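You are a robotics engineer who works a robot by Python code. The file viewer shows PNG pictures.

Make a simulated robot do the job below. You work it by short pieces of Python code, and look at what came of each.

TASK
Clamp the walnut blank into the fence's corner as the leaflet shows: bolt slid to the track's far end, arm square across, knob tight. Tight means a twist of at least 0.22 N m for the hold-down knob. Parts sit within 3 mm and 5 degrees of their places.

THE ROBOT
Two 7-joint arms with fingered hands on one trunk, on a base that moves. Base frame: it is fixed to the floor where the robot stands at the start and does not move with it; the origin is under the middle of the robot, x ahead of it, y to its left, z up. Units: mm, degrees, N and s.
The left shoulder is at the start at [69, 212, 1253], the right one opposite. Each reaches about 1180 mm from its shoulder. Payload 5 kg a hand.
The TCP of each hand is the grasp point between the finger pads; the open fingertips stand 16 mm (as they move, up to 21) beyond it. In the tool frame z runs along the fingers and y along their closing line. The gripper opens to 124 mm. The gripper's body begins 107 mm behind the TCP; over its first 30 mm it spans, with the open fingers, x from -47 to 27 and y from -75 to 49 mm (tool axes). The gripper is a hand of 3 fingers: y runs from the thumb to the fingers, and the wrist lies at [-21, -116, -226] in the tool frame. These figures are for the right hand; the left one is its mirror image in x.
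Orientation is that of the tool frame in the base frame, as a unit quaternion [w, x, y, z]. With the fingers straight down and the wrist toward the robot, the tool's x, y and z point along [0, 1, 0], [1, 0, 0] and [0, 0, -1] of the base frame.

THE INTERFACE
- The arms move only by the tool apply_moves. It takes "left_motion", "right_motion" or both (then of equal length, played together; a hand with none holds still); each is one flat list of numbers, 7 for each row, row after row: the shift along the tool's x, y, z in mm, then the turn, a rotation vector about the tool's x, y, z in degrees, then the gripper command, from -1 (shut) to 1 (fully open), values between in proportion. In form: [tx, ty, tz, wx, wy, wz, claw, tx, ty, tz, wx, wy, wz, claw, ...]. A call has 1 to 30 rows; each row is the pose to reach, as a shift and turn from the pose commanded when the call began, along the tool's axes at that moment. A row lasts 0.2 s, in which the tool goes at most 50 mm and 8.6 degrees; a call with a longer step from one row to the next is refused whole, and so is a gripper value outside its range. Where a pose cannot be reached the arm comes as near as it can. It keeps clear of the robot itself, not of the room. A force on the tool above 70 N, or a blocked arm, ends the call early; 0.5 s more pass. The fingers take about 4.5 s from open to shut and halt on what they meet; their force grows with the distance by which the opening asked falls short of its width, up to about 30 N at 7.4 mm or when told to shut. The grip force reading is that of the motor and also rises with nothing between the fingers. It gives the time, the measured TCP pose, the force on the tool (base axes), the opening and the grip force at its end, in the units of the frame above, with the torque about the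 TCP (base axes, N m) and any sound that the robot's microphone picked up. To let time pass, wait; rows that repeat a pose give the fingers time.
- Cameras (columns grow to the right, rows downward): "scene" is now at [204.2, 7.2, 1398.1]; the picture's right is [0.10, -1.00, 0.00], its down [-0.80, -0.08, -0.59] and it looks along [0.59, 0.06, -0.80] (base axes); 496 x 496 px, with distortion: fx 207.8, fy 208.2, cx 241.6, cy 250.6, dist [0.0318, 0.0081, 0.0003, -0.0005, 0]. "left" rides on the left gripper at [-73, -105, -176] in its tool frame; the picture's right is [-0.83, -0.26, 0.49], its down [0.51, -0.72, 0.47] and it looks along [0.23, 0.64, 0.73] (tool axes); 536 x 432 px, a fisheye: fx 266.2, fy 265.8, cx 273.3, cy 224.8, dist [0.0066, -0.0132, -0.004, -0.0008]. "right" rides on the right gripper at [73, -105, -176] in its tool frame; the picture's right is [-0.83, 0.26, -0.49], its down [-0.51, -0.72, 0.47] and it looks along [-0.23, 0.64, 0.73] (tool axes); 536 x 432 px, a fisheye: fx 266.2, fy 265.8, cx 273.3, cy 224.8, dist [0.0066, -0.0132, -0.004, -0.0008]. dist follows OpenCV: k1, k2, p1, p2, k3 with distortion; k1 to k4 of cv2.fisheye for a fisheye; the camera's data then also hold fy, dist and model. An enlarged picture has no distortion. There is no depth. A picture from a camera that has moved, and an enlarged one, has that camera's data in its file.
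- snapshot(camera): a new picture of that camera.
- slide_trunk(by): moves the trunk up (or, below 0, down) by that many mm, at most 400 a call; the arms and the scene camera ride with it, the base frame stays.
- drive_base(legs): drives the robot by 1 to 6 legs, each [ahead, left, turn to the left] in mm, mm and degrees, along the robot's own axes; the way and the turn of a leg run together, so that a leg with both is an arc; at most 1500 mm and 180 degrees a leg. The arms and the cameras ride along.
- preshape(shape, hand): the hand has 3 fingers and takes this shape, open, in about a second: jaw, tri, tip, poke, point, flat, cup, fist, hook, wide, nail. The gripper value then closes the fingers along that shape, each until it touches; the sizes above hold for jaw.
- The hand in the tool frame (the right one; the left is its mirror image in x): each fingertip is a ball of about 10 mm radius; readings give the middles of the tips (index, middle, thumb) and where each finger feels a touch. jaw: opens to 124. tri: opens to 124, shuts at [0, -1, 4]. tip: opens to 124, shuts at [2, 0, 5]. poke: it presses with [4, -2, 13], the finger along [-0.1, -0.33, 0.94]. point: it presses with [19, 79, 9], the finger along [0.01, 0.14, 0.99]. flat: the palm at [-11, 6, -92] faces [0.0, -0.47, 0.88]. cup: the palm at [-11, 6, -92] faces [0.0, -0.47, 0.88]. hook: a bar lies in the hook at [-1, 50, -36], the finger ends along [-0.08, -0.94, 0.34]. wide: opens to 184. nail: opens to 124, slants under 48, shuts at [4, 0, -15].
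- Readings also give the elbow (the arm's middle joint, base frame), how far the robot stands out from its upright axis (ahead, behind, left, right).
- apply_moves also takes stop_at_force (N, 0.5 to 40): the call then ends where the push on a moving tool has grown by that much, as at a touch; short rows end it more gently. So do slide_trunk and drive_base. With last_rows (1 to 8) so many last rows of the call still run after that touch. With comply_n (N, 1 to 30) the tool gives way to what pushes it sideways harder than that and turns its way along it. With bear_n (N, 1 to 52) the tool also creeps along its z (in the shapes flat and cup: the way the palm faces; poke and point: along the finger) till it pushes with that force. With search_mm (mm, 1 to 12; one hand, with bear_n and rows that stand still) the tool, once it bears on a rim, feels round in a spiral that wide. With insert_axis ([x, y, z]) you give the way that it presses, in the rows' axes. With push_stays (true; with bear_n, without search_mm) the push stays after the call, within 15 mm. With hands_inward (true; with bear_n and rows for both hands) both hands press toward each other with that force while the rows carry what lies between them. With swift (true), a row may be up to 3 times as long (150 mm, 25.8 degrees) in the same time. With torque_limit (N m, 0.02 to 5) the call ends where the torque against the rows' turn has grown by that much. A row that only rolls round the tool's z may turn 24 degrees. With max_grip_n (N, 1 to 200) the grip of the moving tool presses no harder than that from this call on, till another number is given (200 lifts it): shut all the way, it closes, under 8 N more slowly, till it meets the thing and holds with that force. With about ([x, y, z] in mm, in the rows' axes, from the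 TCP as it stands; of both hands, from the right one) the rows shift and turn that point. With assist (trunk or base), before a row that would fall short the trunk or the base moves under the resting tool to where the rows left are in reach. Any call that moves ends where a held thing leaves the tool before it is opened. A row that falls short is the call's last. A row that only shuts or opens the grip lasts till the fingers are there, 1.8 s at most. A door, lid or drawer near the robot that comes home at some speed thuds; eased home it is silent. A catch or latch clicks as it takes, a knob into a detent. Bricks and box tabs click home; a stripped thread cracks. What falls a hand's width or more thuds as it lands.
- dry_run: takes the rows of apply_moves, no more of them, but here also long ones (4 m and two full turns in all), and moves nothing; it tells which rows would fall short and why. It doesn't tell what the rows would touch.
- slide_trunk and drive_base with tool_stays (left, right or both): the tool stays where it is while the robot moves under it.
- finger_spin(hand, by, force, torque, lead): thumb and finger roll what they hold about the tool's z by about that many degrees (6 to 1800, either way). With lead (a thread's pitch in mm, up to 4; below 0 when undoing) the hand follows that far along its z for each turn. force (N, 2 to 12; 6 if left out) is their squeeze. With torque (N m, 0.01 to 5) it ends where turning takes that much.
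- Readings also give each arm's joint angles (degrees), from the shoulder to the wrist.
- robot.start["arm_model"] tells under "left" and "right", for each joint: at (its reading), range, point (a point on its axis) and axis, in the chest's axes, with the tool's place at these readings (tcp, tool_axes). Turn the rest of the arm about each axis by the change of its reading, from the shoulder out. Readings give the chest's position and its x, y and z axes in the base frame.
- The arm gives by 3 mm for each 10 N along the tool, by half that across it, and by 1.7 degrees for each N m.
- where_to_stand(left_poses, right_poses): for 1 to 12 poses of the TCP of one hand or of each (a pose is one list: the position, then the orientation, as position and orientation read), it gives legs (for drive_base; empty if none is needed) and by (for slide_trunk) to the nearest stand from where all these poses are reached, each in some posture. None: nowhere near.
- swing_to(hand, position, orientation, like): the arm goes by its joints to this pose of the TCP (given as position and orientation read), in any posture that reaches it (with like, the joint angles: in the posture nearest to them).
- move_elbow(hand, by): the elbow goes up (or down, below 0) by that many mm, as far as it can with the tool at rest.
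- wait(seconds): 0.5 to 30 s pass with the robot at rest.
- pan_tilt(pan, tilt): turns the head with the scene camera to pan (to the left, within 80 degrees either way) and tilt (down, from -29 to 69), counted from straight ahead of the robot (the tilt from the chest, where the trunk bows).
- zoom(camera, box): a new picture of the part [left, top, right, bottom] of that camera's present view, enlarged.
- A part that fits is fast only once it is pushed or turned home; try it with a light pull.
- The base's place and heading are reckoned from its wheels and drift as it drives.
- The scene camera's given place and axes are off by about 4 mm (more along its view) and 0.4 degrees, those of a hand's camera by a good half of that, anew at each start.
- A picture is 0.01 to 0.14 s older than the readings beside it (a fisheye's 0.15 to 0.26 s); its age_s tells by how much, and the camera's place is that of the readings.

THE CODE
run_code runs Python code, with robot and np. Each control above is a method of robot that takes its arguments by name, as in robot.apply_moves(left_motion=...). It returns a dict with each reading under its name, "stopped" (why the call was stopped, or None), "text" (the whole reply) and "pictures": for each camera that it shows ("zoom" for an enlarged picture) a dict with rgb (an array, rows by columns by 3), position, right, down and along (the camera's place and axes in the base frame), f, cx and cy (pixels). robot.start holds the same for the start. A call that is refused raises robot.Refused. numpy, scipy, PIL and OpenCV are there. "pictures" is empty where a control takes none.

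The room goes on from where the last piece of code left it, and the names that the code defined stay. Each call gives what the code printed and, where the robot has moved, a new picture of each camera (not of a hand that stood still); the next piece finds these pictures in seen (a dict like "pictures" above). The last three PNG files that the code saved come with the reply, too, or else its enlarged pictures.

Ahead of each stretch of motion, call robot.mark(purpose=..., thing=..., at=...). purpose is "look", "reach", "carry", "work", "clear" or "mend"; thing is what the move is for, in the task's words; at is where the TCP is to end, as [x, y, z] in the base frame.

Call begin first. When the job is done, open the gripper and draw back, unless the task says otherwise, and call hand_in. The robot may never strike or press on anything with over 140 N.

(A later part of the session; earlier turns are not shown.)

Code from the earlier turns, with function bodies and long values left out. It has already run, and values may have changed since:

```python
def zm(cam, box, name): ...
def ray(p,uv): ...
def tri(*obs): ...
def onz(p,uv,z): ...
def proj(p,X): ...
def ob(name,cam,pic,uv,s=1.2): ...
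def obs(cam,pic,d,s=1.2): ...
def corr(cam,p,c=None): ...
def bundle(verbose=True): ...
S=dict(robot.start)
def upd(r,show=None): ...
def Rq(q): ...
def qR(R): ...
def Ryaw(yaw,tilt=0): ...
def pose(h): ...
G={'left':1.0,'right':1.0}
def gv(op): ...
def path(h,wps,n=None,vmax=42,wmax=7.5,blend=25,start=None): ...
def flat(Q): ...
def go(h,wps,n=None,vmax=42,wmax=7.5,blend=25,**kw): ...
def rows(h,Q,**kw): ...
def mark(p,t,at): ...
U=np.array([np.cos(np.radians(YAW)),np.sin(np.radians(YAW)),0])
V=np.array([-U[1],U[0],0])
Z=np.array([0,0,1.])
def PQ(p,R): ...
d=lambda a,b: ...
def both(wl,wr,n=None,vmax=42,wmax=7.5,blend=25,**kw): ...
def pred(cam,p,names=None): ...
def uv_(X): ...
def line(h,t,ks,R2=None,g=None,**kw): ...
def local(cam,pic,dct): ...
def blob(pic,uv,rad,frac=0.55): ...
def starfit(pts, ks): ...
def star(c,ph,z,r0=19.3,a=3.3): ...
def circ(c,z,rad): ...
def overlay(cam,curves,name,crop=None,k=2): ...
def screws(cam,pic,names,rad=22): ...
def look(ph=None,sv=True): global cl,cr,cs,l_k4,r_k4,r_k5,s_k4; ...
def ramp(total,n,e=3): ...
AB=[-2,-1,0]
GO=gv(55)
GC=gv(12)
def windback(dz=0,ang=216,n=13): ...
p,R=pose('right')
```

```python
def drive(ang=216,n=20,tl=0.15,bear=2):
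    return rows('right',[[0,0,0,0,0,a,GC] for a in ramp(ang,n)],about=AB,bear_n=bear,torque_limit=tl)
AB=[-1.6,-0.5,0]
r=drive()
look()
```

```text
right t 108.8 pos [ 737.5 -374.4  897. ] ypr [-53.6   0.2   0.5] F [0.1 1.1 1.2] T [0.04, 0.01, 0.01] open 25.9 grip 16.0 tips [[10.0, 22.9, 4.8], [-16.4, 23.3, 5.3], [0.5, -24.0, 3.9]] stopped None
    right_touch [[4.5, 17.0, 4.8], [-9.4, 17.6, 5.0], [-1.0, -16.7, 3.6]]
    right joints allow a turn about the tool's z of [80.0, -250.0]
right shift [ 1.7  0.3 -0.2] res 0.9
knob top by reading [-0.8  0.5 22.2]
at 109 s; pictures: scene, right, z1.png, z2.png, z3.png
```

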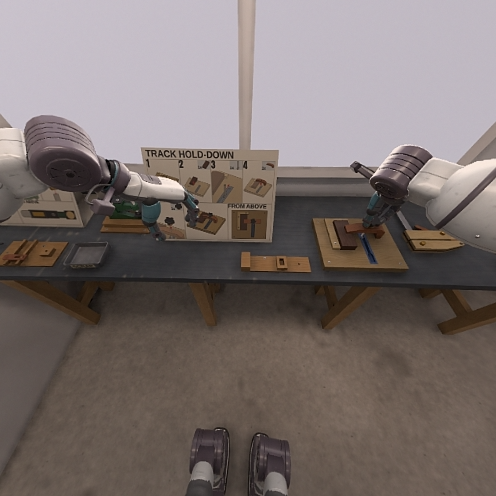

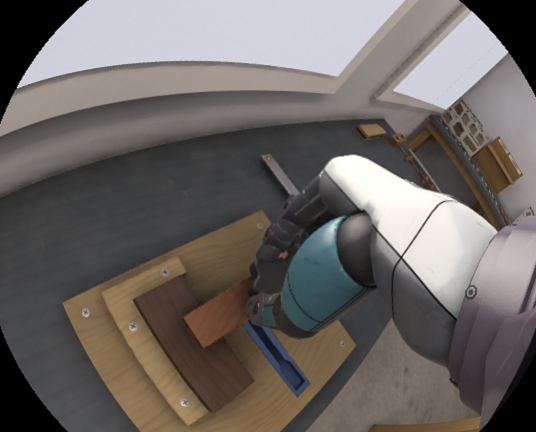

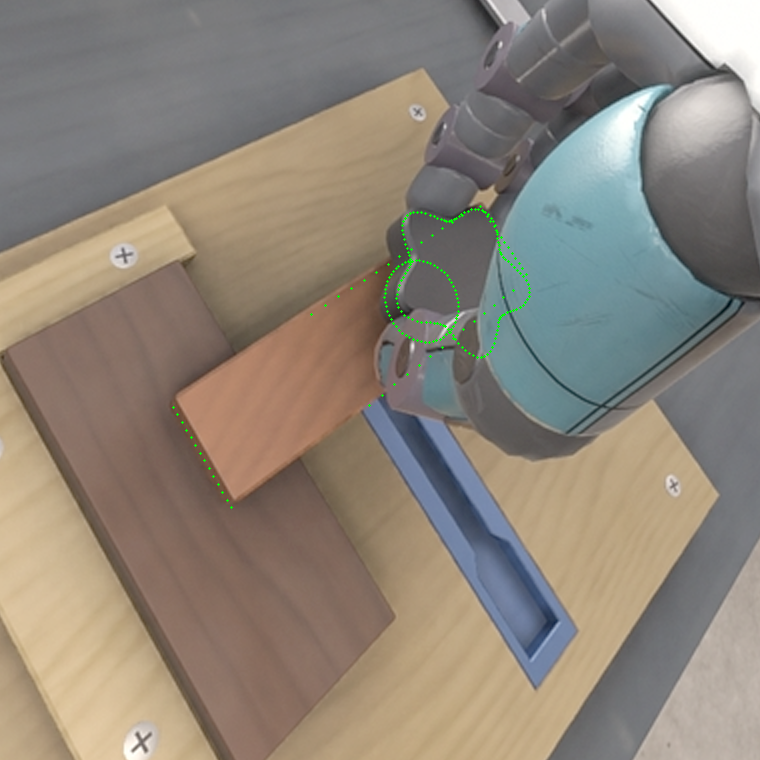

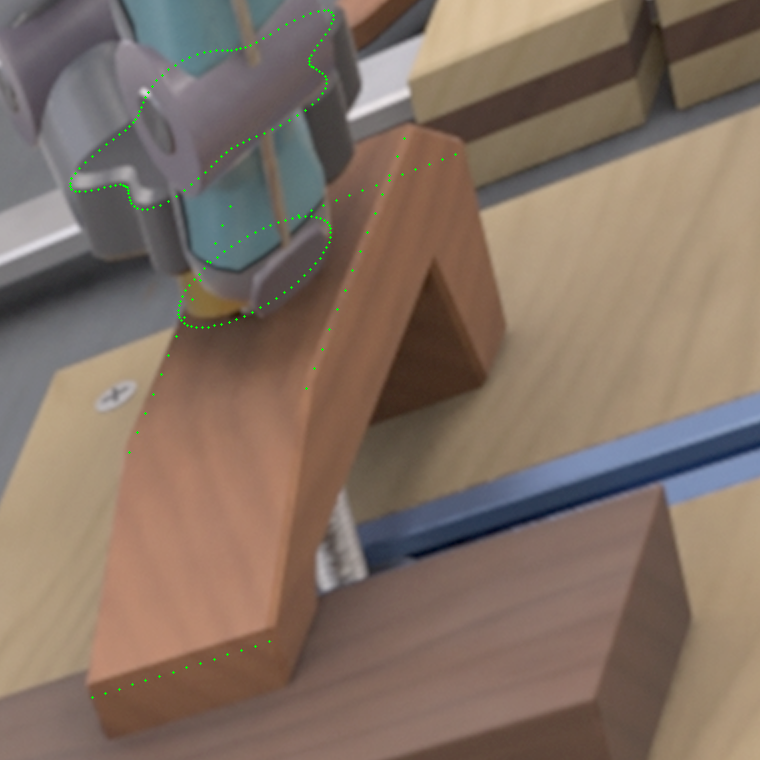

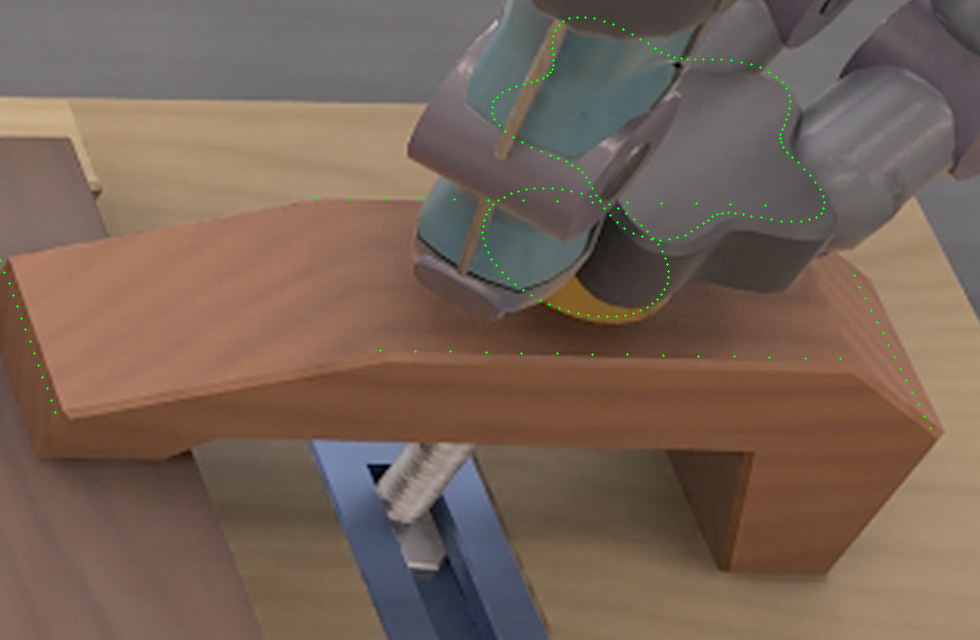

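```python
def windback(dxy=np.zeros(3),ang=216,n=13,dz=0):
    p,R=pose('right'); s=R.inv().apply(dxy)+[0,0,dz]
    Q=[[0,0,0,0,0,0,GO]]+[list(s*a/ang)+[0,0,-a,GO] for a in ramp(ang,n)]+[list(s)+[0,0,-ang,GC]]
    return rows('right',Q,about=AB)
def gripped(): return all(t is not None for t in (r.get('right_touch') or [None])) and 23<S['right_opening']<30
for i in range(2):
    mark('work','knob',pose('right')[0]-0.75*Z)
    r=windback(1.2*V if i==0 else np.zeros(3))
    if r['stopped'] or not gripped(): break
    r=drive()
    if r['stopped']: break
look()
```

```text
right t 115.0 pos [ 735.4 -376.5  894.2] ypr [162.4   0.1  -0.2] F [ 0.4  0.4 -0.7] T [-0.02, 0.02, -0.01] open 29.5 grip 12.5 tips [[7.0, 22.6, 5.4], [-15.9, 23.9, 3.9], [0.2, -24.5, 2.2]] stopped None
    right_touch [[2.9, 17.7, 5.5], [-9.4, 18.0, 3.8], [-0.2, -17.1, 3.4]]
    right joints allow a turn about the tool's z of [290.0, -40.0]
right t 119.5 pos [ 738.2 -372.6  892.6] ypr [-53.9   0.3   0.7] F [-0.8  1.2  3.2] T [0.03, 0.06, 0.05] open 27.8 grip 17.8 tips [[8.8, 21.9, 5.4], [-15.4, 21.3, 3.7], [0.0, -25.7, 3.5]] stopped None
    right_touch [[5.2, 16.9, 4.8], [-10.9, 16.5, 3.8], [0.4, -17.2, 3.3]]
    right joints allow a turn about the tool's z of [80.0, -250.0]
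right t 125.5 pos [ 735.5 -375.4  890.8] ypr [162.3  -0.   -0.2] F [ 0.3 -1.2  0.4] T [0.01, -0.02, -0.01] open 28.3 grip 12.5 tips [[9.3, 22.8, 5.3], [-15.5, 23.3, 3.5], [0.5, -24.6, 2.9]] stopped None
    right_touch [[5.4, 17.0, 2.2], [-9.8, 17.1, 4.5], [-0.9, -17.6, 2.9]]
    right joints allow a turn about the tool's z of [290.0, -40.0]
right t 129.9 pos [ 737.8 -372.5  890.3] ypr [-53.6   0.3   0.7] F [-1.1  1.4  2.6] T [0.07, 0.1, 0.05] open 27.8 grip 18.6 tips [[8.5, 22.7, 4.7], [-15.4, 22.3, 3.8], [0.5, -24.6, 2.9]] stopped None
    right_touch [[5.3, 16.8, 2.6], [-10.3, 16.0, 3.3], [-0.2, -16.8, 3.1]]
    right joints allow a turn about the tool's z of [80.0, -250.0]
right shift [ 1.8  0.9 -0.4] res 1.1
knob top by reading [-0.4  2.4 15.5]
at 130 s; pictures: scene, right, z1.png, z2.png, z3.png
```

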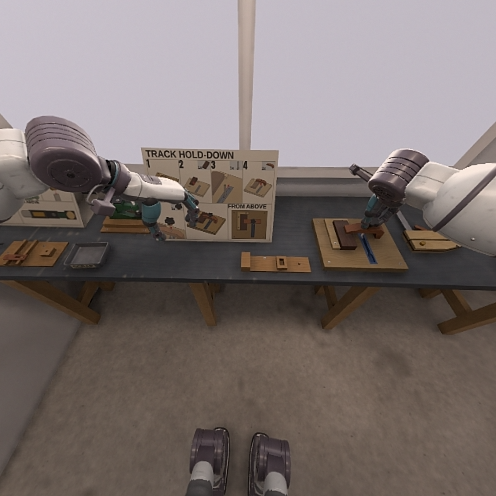

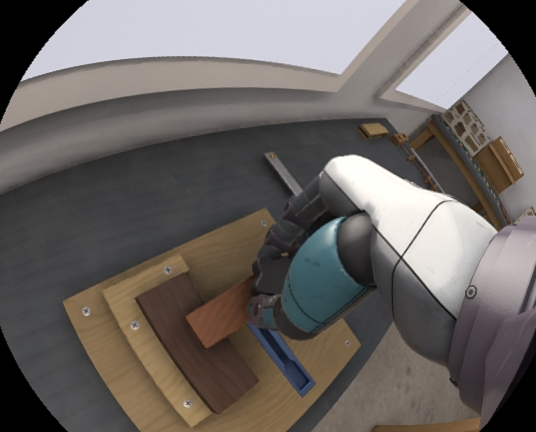

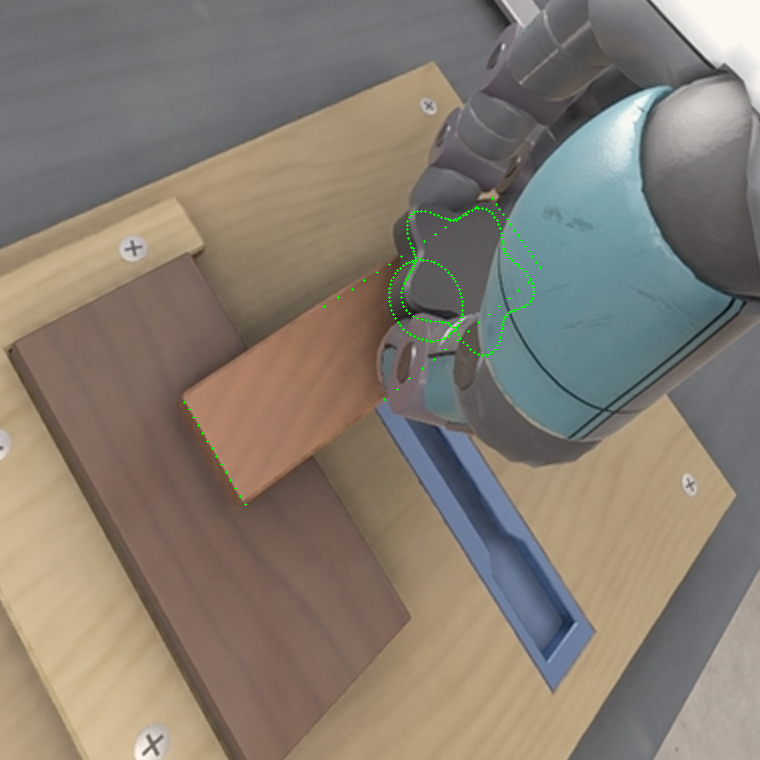

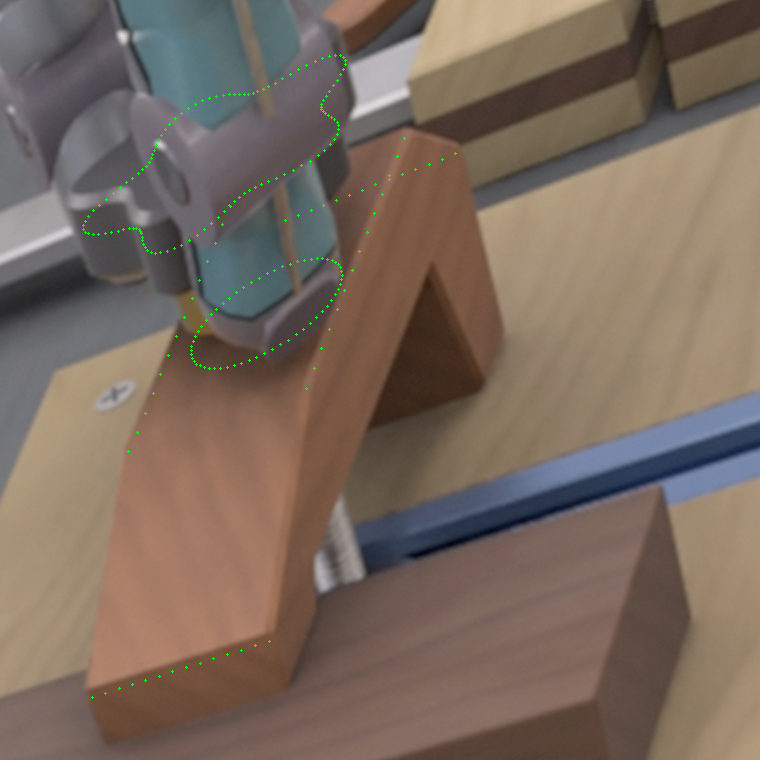

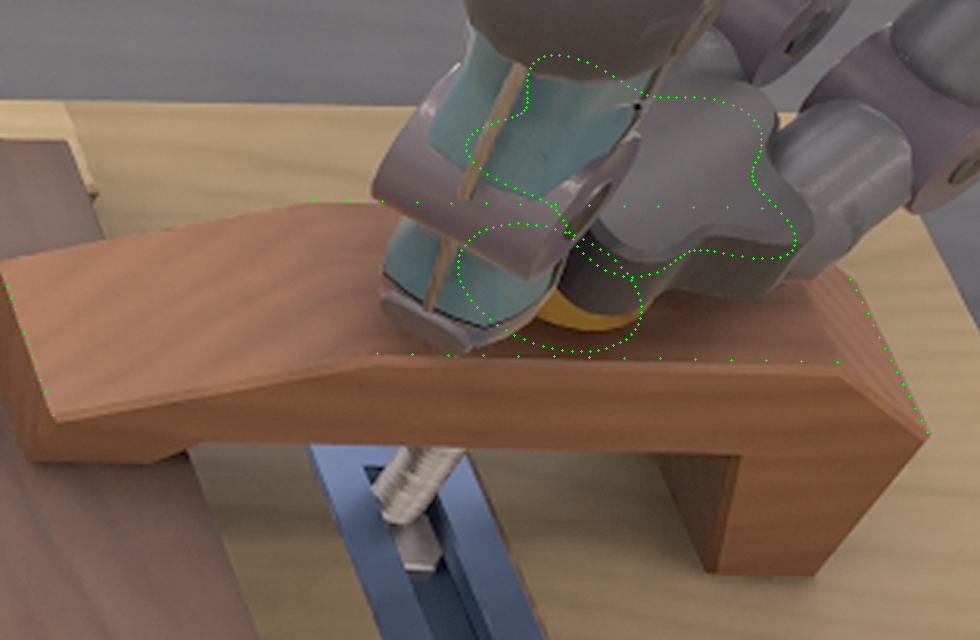

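```python
def gripped(): return all(t is not None for t in (r.get('right_touch') or [None])) and 23<S['right_opening']<31.5
for i in range(2):
    mark('work','knob',[736,-375,893.3-0.75*i])
    r=windback(-0.3*V if i==0 else np.zeros(3),dz=-4.5 if i==0 else -1.5)
    if r['stopped'] or not gripped(): break
    r=drive()
    if r['stopped']: break
look()
```

```text
right t 136.2 pos [ 736.4 -375.7  891.6] ypr [162.3   0.3  -0.4] F [ 0.3  0.1 -0.6] T [-0.02, -0.01, 0.04] open 28.4 grip 13.0 tips [[8.5, 22.7, 4.7], [-15.9, 22.3, 5.4], [-0.7, -24.9, 3.1]] stopped None
    right_touch [[4.4, 17.9, 4.4], [-10.9, 17.0, 5.3], [-1.4, -17.2, 3.8]]
    right joints allow a turn about the tool's z of [290.0, -40.0]
right t 140.5 pos [ 737.6 -373.3  890.2] ypr [-53.6   0.3   0.7] F [-0.8  1.5  2.2] T [0.04, 0.04, 0.06] open 27.6 grip 18.0 tips [[8.8, 22.4, 5.0], [-15.5, 22.1, 5.2], [0.0, -24.9, 3.1]] stopped None
    right_touch [[4.9, 16.7, 4.7], [-11.0, 16.0, 4.7], [0.4, -17.9, 3.1]]
    right joints allow a turn about the tool's z of [80.0, -250.0]
right t 146.7 pos [ 736.3 -374.5  891.1] ypr [162.2  -0.1  -0.2] F [-0.2 -0.7 -0.2] T [-0.01, 0.0, 0.02] open 29.2 grip 12.5 tips [[8.8, 22.4, 5.0], [-16.1, 23.2, 4.4], [0.0, -24.9, 3.1]] stopped None
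    right_touch [[3.9, 17.5, 5.1], [-10.8, 16.2, 4.6], [1.0, -16.5, 3.3]]
    right joints allow a turn about the tool's z of [290.0, -40.0]
right t 151.2 pos [ 738.1 -374.   888.2] ypr [-53.9   0.    0.6] F [0.  1.7 1.4] T [0.05, 0.04, 0.06] open 27.2 grip 18.0 tips [[8.8, 22.4, 5.0], [-14.6, 21.5, 3.8], [0.0, -24.9, 3.1]] stopped None
    right_touch [[5.2, 18.1, 4.3], [-10.8, 15.8, 4.5], [-0.8, -17.0, 2.8]]
    right joints allow a turn about the tool's z of [80.0, -250.0]
right shift [ 0.5  0.1 -0.1] res 1.0
knob top by reading [-0.2  0.9 13.4]
at 151 s; pictures: scene, z1.png, z2.png, z3.png
```

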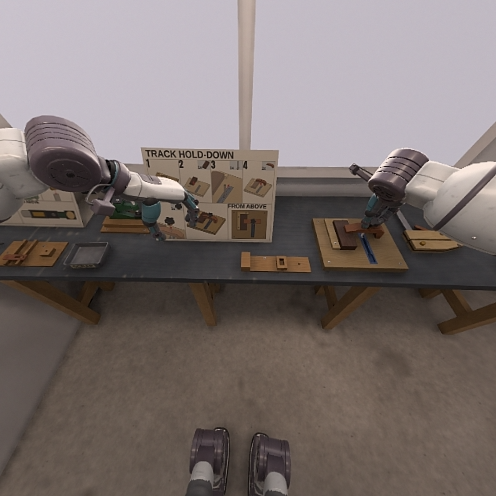

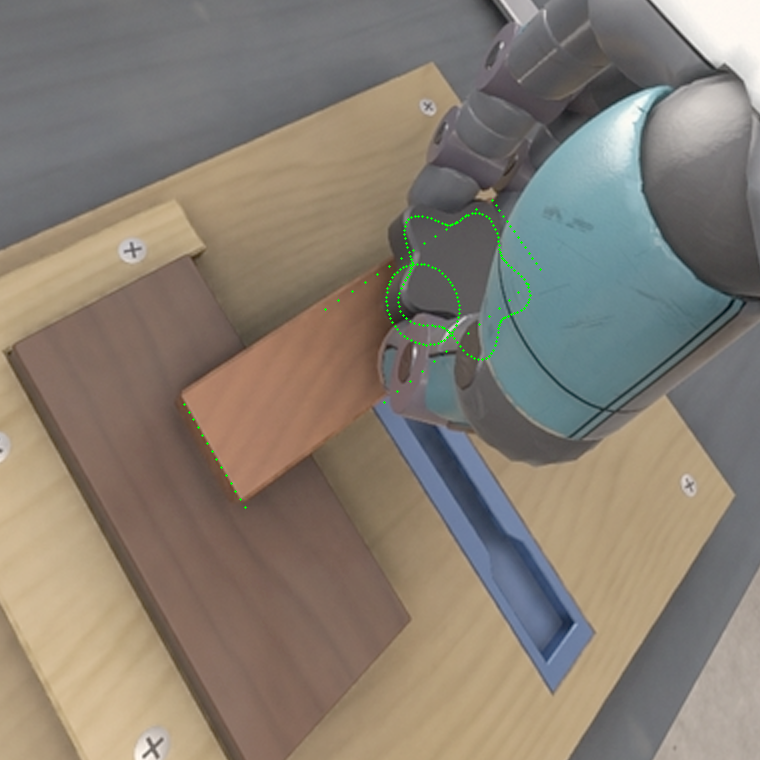

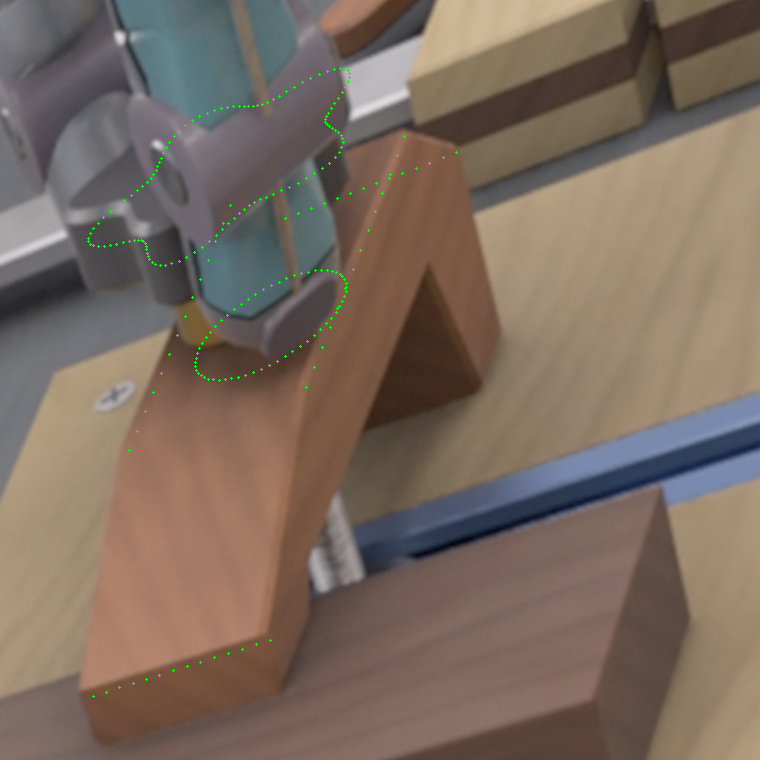

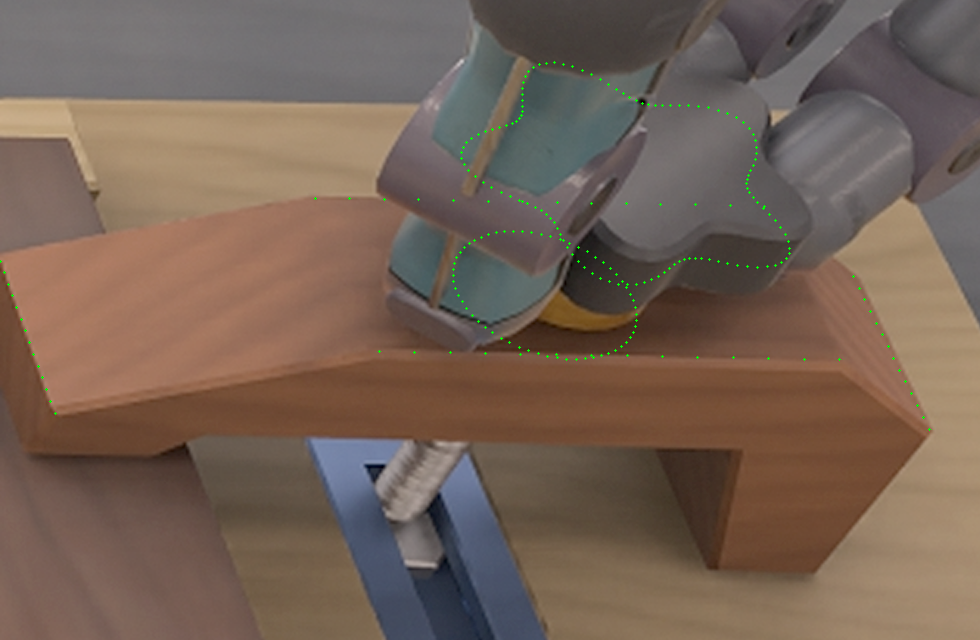

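```python
def drive2(ang=216,n=26,tl=0.15,dz=0.7,**kw):
    return rows('right',[[0,0,dz*a/ang,0,0,a,GC] for a in ramp(ang,n)],about=AB,torque_limit=tl,**kw)
mark('work','knob',[736,-375,891.5])
r=windback(-0.7*U,dz=-3.5)
if not r['stopped'] and gripped(): r=drive2()
look()
```

```text
right t 157.2 pos [ 735.3 -375.6  890.7] ypr [162.2  -0.1  -0.2] F [-0.8  0.   0.1] T [0.02, -0.01, 0.01] open 27.7 grip 12.3 tips [[8.8, 22.4, 5.0], [-16.1, 22.3, 3.1], [-0.2, -26.8, 3.0]] stopped None
    right_touch [[3.5, 18.0, 5.6], [-10.8, 15.9, 4.1], [0.5, -18.2, 2.8]]
    right joints allow a turn about the tool's z of [290.0, -40.0]
right t 162.9 pos [ 738.7 -373.8  889.4] ypr [-53.5   0.2   0.4] F [-0.2  0.8  0.2] T [0.01, 0.01, 0.06] open 27.7 grip 13.1 tips [[8.8, 22.4, 5.0], [-14.7, 21.5, 3.7], [0.8, -24.4, 3.5]] stopped None
    right_touch [[3.3, 18.1, 4.1], [-10.6, 16.5, 4.0], [1.2, -16.8, 3.4]]
    right joints allow a turn about the tool's z of [80.0, -250.0]
right shift [ 0.  -0.1  0.2] res 0.7
knob top by reading [ 0.4  1.  14.6]
at 163 s; pictures: scene, z1.png, z2.png, z3.png
```

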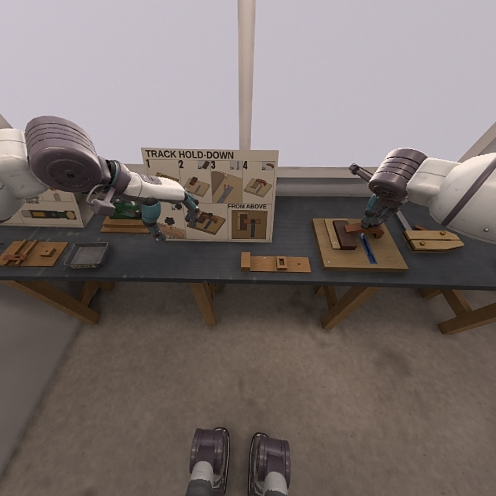

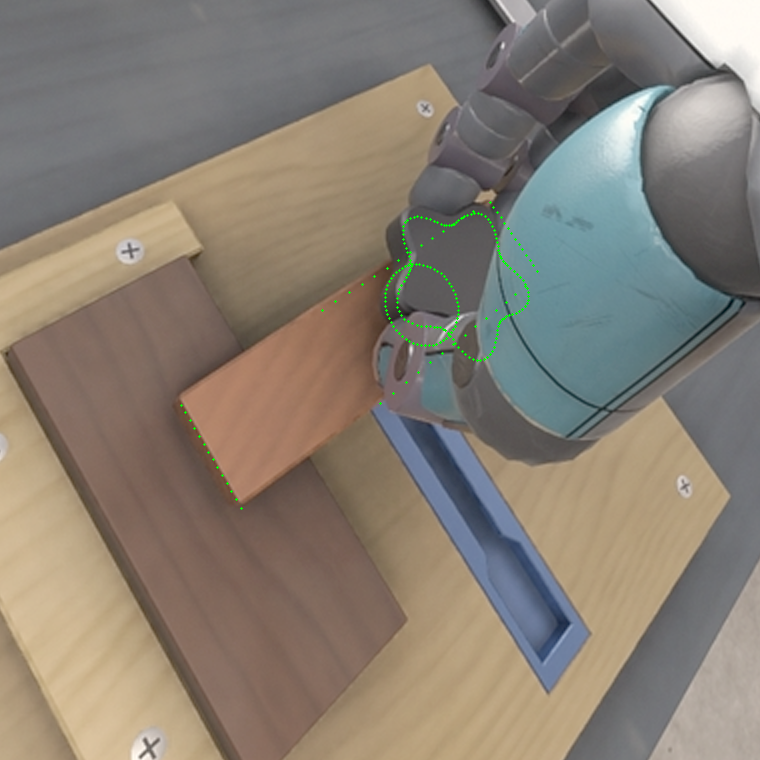

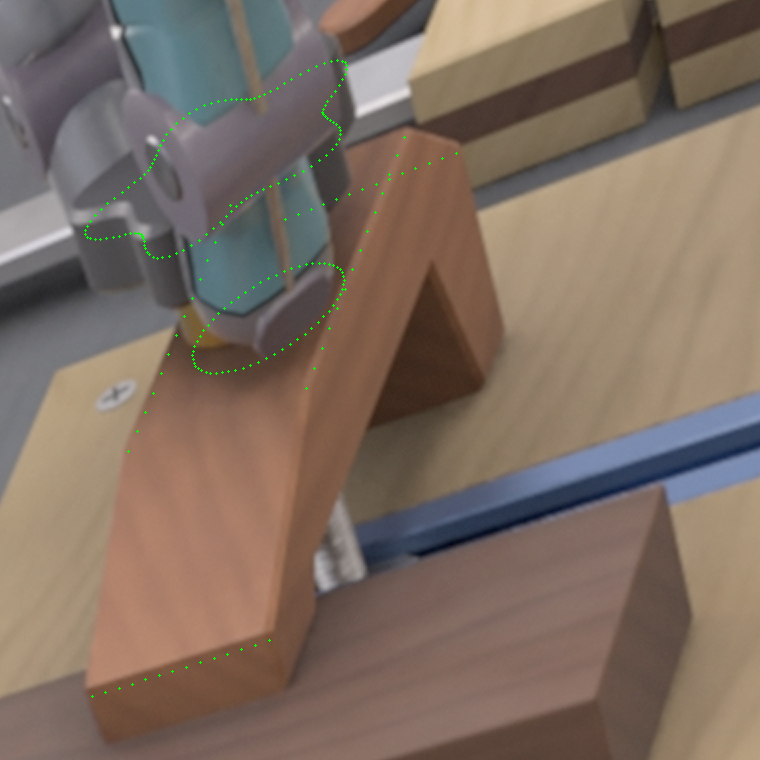

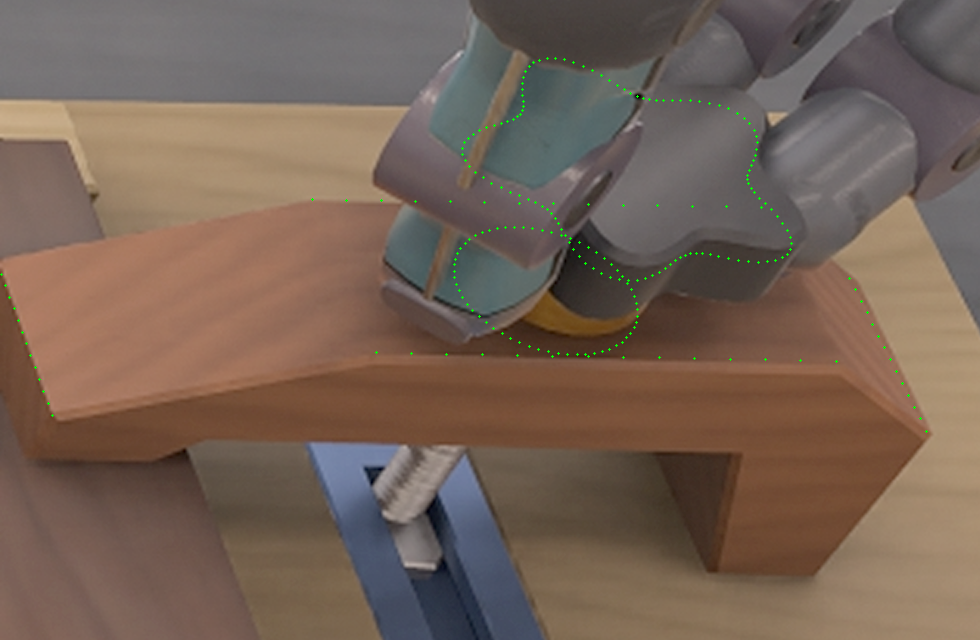

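```python
def windback(dxy=np.zeros(3),ang=216,n=13,dz=0,**kw):
    p,R=pose('right'); s=R.inv().apply(dxy)+[0,0,dz]
    Q=[[0,0,0,0,0,0,GO]]+[list(s*a/ang)+[0,0,-a,GO] for a in ramp(ang,n)]+[list(s)+[0,0,-ang,GC]]
    return rows('right',Q,about=AB,**kw)
GC=gv(6)
mark('work','knob',[736,-375,891])
r=windback(dz=-1.5,max_grip_n=26)
if not r['stopped'] and gripped(): r=drive2(dz=0.3)
look()
```

```text
right t 169.0 pos [ 735.2 -375.8  891.9] ypr [162.2   0.   -0.3] F [ 0.5 -0.2 -0.4] T [0.0, 0.0, 0.04] open 28.5 grip 20.2 tips [[8.8, 22.4, 5.0], [-16.2, 22.7, 4.1], [-0.2, -25.0, 2.5]] stopped None
    right_touch [[3.8, 17.6, 5.1], [-11.0, 16.3, 4.1], [-0.3, -17.6, 3.0]]
    right joints allow a turn about the tool's z of [290.0, -40.0]
right t 174.5 pos [ 738.6 -372.7  891.4] ypr [-53.7   0.3   0.8] F [0.4 0.3 0.3] T [-0.01, 0.01, 0.0] open 25.5 grip 26.0 tips [[9.1, 22.5, 4.9], [-15.2, 21.0, 3.9], [-0.2, -25.0, 2.5]] stopped None
    right_touch [[5.5, 16.9, 4.8], [-10.9, 16.6, 4.0], [0.4, -16.7, 3.2]]
    right joints allow a turn about the tool's z of [80.0, -250.0]
right shift [-2.1  0.2 -0.4] res 5.7
knob top by reading [ 0.4  2.1 16.6]
at 175 s; pictures: scene, z1.png, z2.png, z3.png
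```

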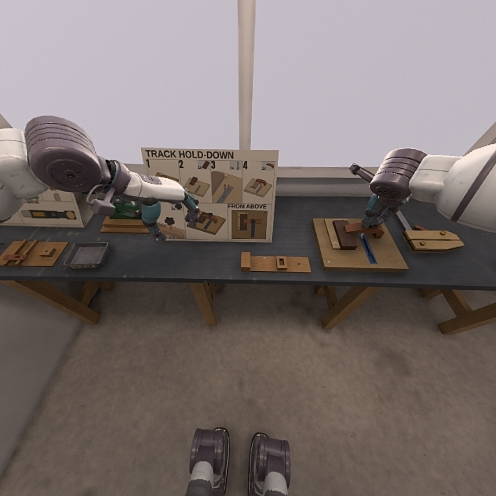

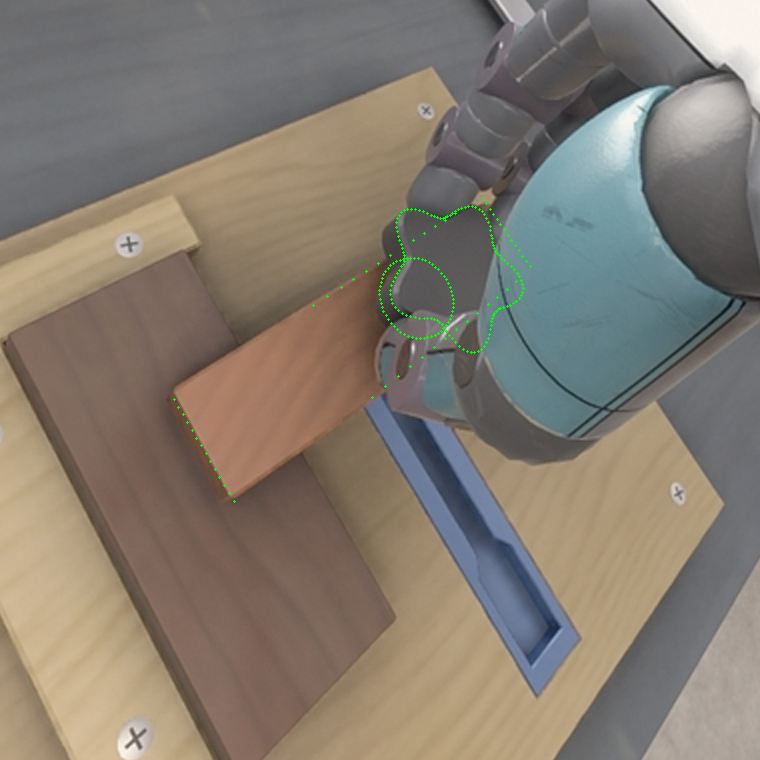

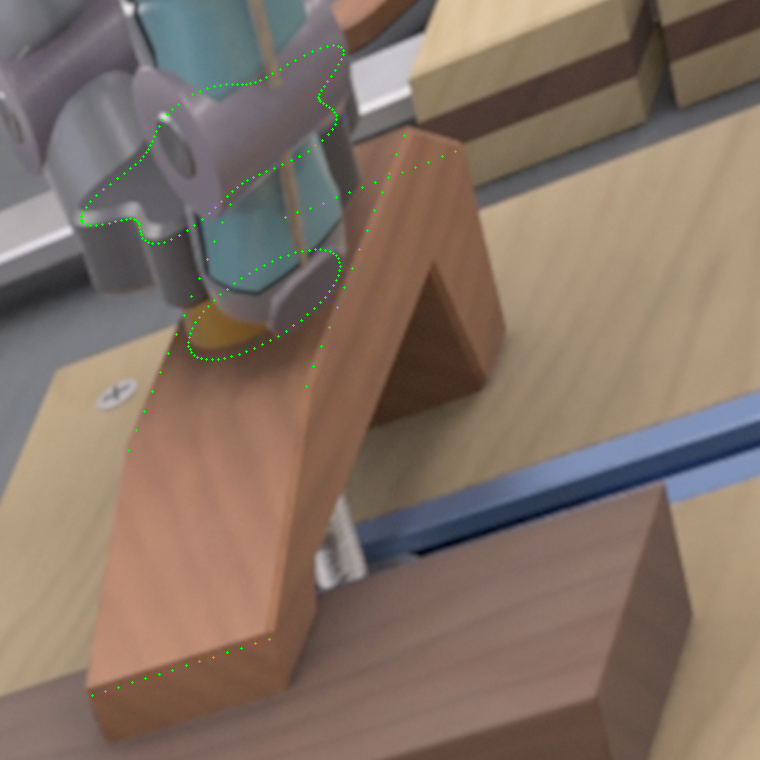

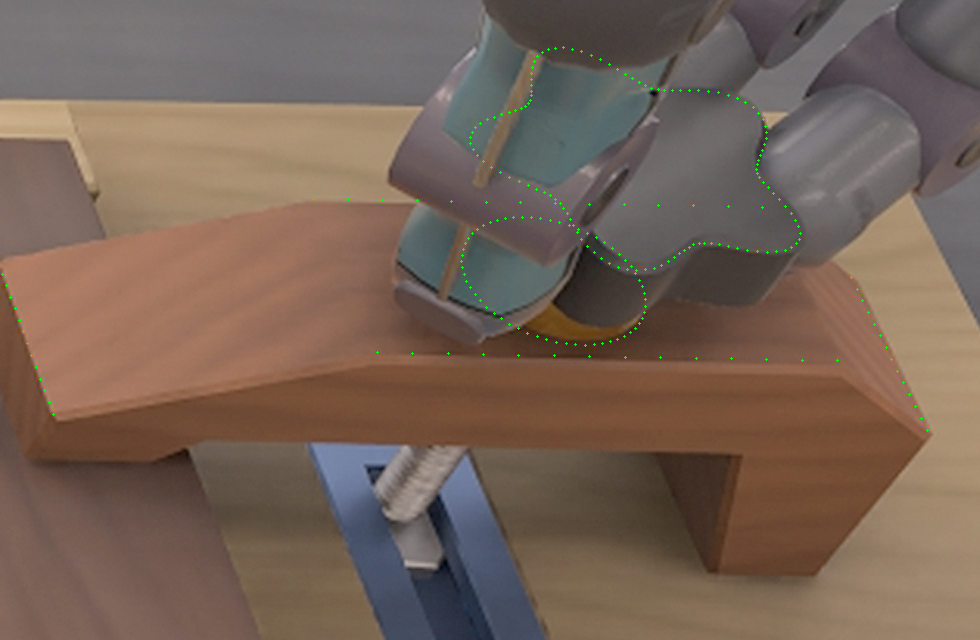

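```python
mark('work','knob',[736,-375,891])
r=windback()
if not r['stopped'] and gripped(): r=drive2(dz=0.3)
look()
```

```text
right t 180.8 pos [ 735.3 -375.6  891.6] ypr [162.3   0.2  -0.4] F [-0.1 -0.6 -0.9] T [0.01, 0.0, 0.0] open 25.8 grip 19.7 tips [[8.9, 22.3, 4.8], [-14.9, 20.7, 4.7], [0.0, -26.0, 3.1]] stopped None
    right_touch [[4.5, 17.9, 4.6], [-10.5, 14.5, 4.9], [0.3, -18.6, 2.6]]
    right joints allow a turn about the tool's z of [290.0, -40.0]
right t 185.2 pos [ 735.2 -371.5  893.3] ypr [16.3 -0.2  0.6] F [ 1.8 -1.1  0.2] T [-0.01, -0.01, 0.14] open 23.9 grip 26.1 tips [[9.7, 20.8, 5.2], [-16.1, 21.0, 4.4], [0.3, -24.8, 3.1]] stopped stopped in row 18 (right hand): the torque grew by the amount asked; the commanded pose is now the measured one
    right_touch [[5.7, 15.4, 5.4], [-11.8, 15.3, 4.4], [0.4, -18.1, 3.6]]
    right joints allow a turn about the tool's z of [150.0, -180.0]
    stopped in row 18 (right hand) the torque grew by the amount asked; the commanded pose is now the measured one
right shift [-0.5 -2.   0.6] res 0.9
knob top by reading [-1.2  1.6 18.5]
at 185 s; pictures: scene, right, z1.png, z2.png, z3.png
```

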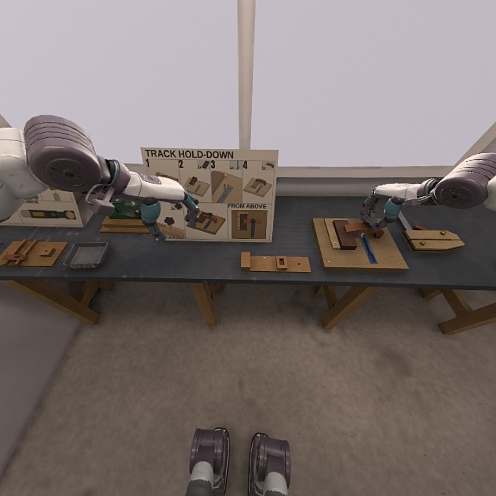

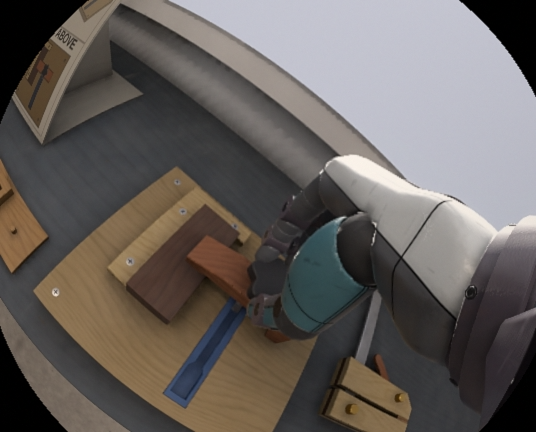

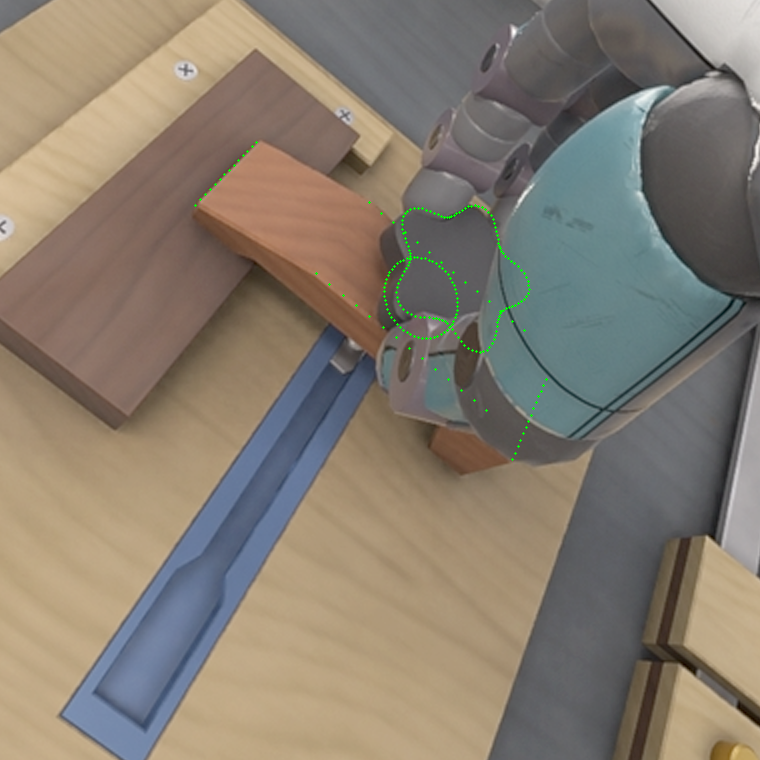

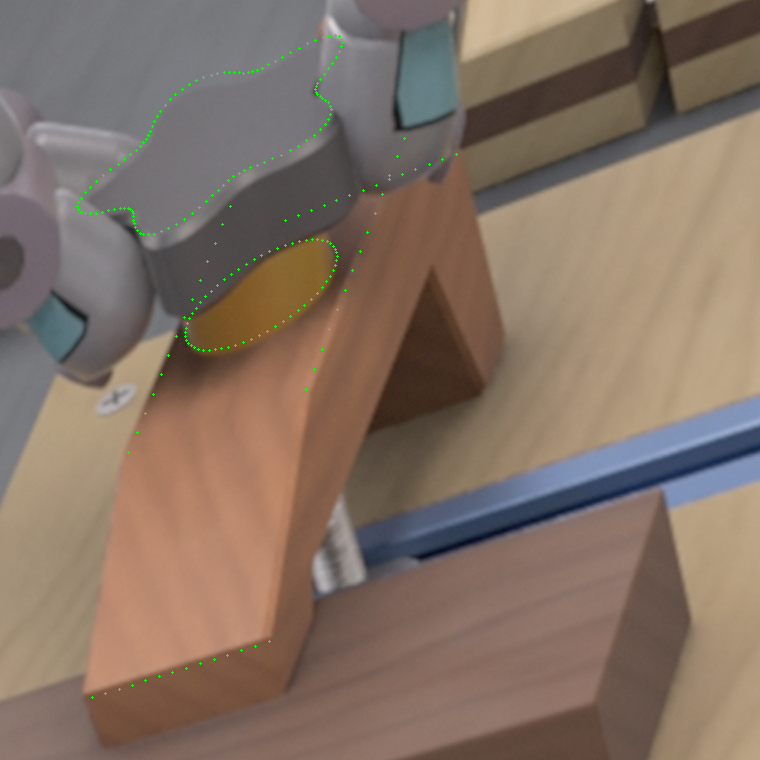

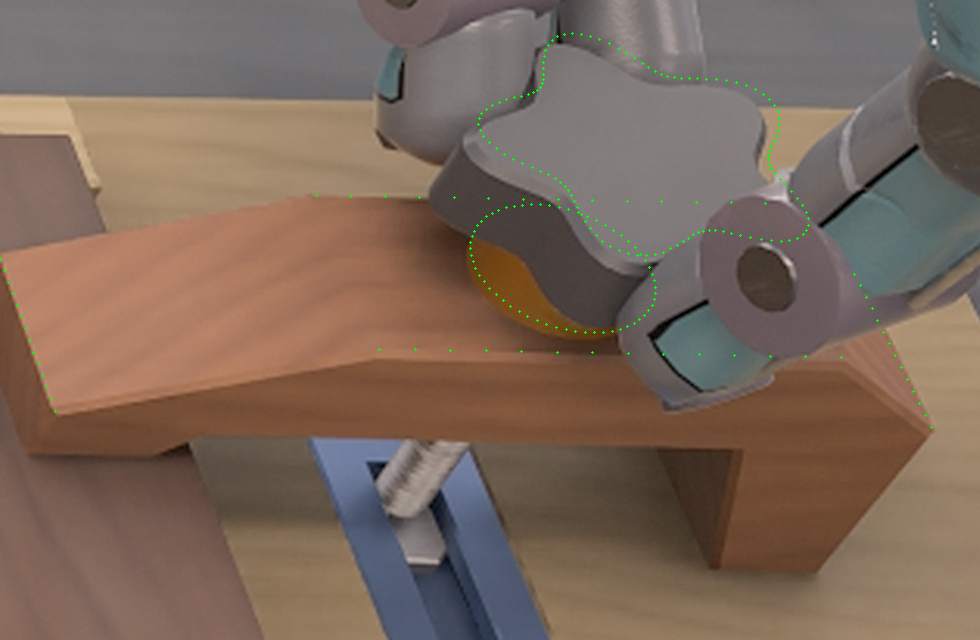

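```python
mark('work','knob',pose('right')[0])
r=drive2(ang=72,n=26,tl=0.2,dz=0)
look()
```

```text
right t 189.5 pos [ 735.7 -371.1  893.2] ypr [-4.4 -0.2  0.6] F [-0.1 -0.9 -0.8] T [-0.01, -0.01, 0.23] open 24.2 grip 26.3 tips [[8.6, 21.6, 5.1], [-16.1, 21.0, 4.4], [1.4, -25.1, 3.6]] stopped stopped in row 9 (right hand): the torque grew by the amount asked; the commanded pose is now the measured one
    right_touch [[3.9, 17.3, 5.5], [-12.8, 15.0, 4.2], [-0.8, -17.7, 3.7]]
    right joints allow a turn about the tool's z of [130.0, -210.0]
    stopped in row 9 (right hand) the torque grew by the amount asked; the commanded pose is now the measured one
right shift [-0.1 -0.1  0.2] res 0.4
knob top by reading [-1.5  2.3 18.4]
at 190 s; pictures: scene, right, z1.png, z2.png, z3.png
```

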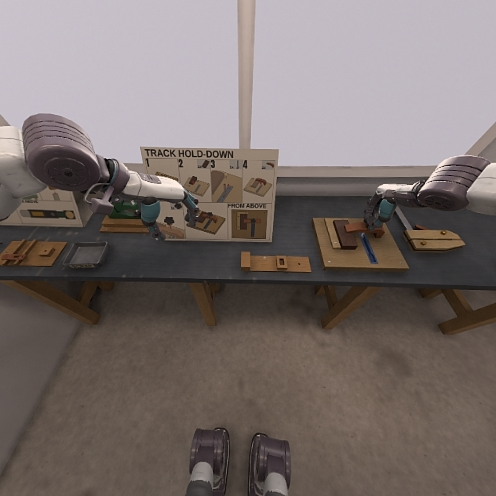

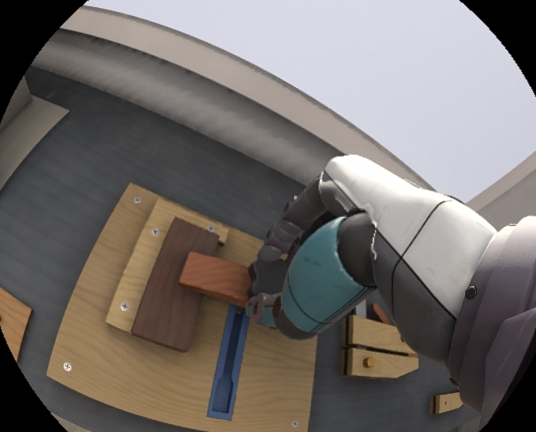

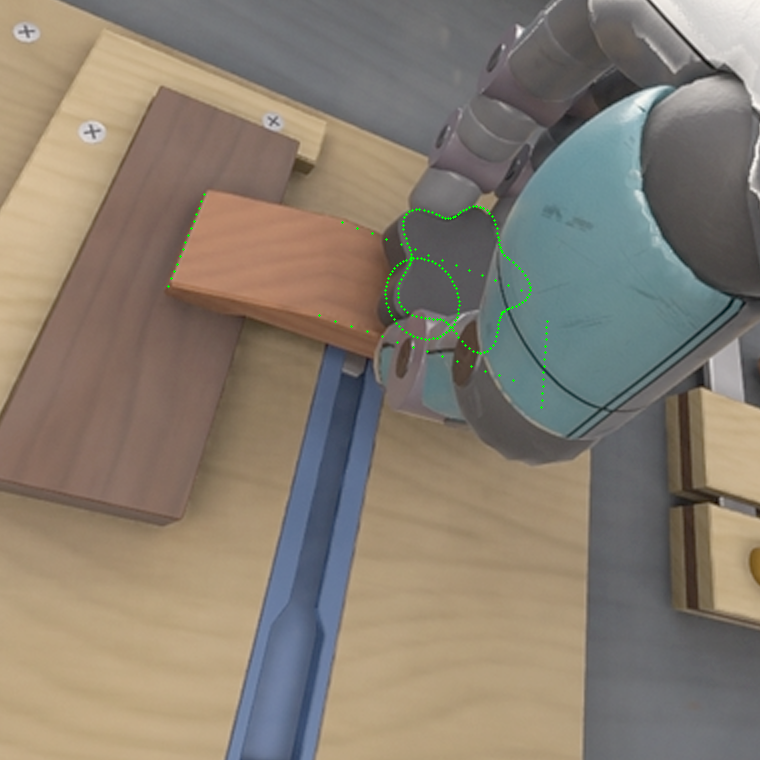

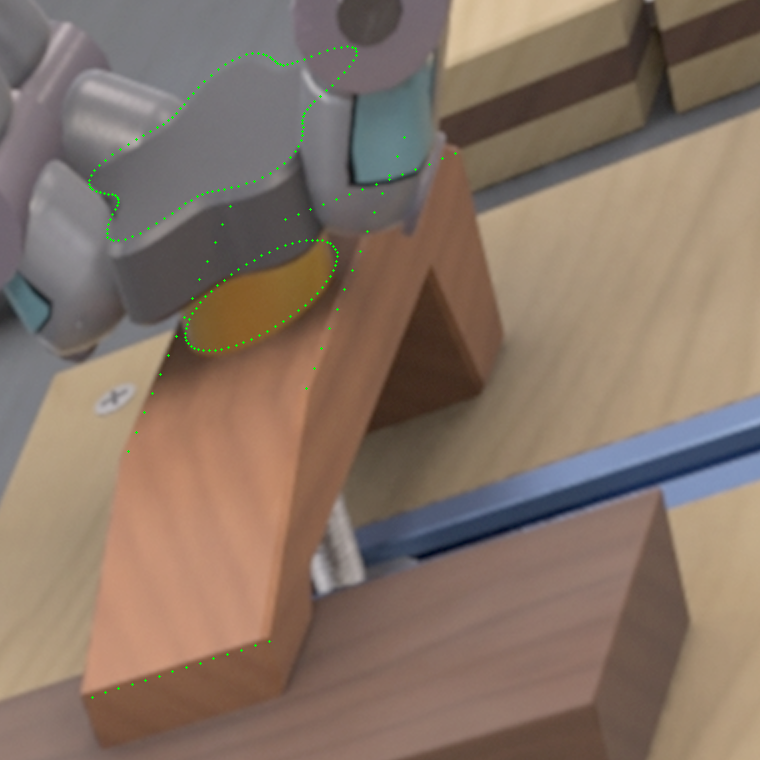

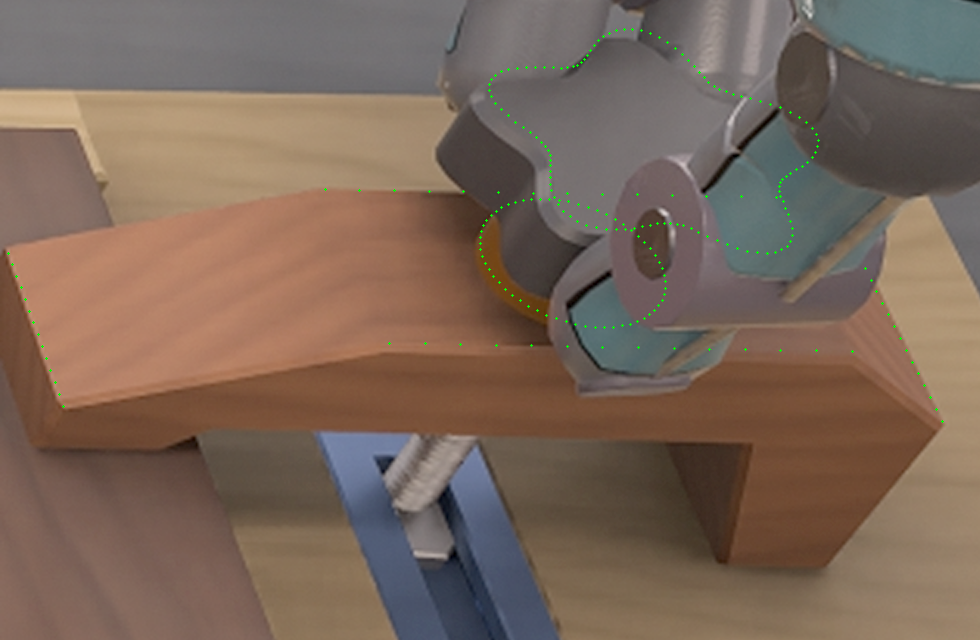

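```python
r=rows('right',[[0,0,0,0,0,a,GC] for a in list(ramp(20,11,2))+[20,20]],about=AB,torque_limit=0.22)
print([l for l in r['text'].split('\n') if 'sound' in l or 'torque' in l or 'heard' in l])
look()
```

```text
right t 193.0 pos [ 736.1 -370.3  891.7] ypr [-24.2  -0.2   0.8] F [2.5 2.6 0.3] T [0.03, -0.04, 0.37] open 24.2 grip 25.9 tips [[8.6, 21.6, 5.1], [-16.1, 21.0, 4.4], [-1.0, -25.4, 2.6]] stopped None
    right_mean force [3.14, 2.43, -0.18]
    right_touch [[3.7, 18.6, 4.9], [-11.7, 15.0, 3.7], [0.2, -18.1, 3.2]]
    right joints allow a turn about the tool's z of [110.0, -230.0]
['left_torque: [0.02, 0.0, 0.0]', 'right_torque: [0.03, -0.04, 0.37]']
right shift [ 0.5 -0.9  0.7] res 1.1
knob top by reading [-1.6  3.6 16.9]
at 193 s; pictures: scene, right, z1.png, z2.png, z3.png
```

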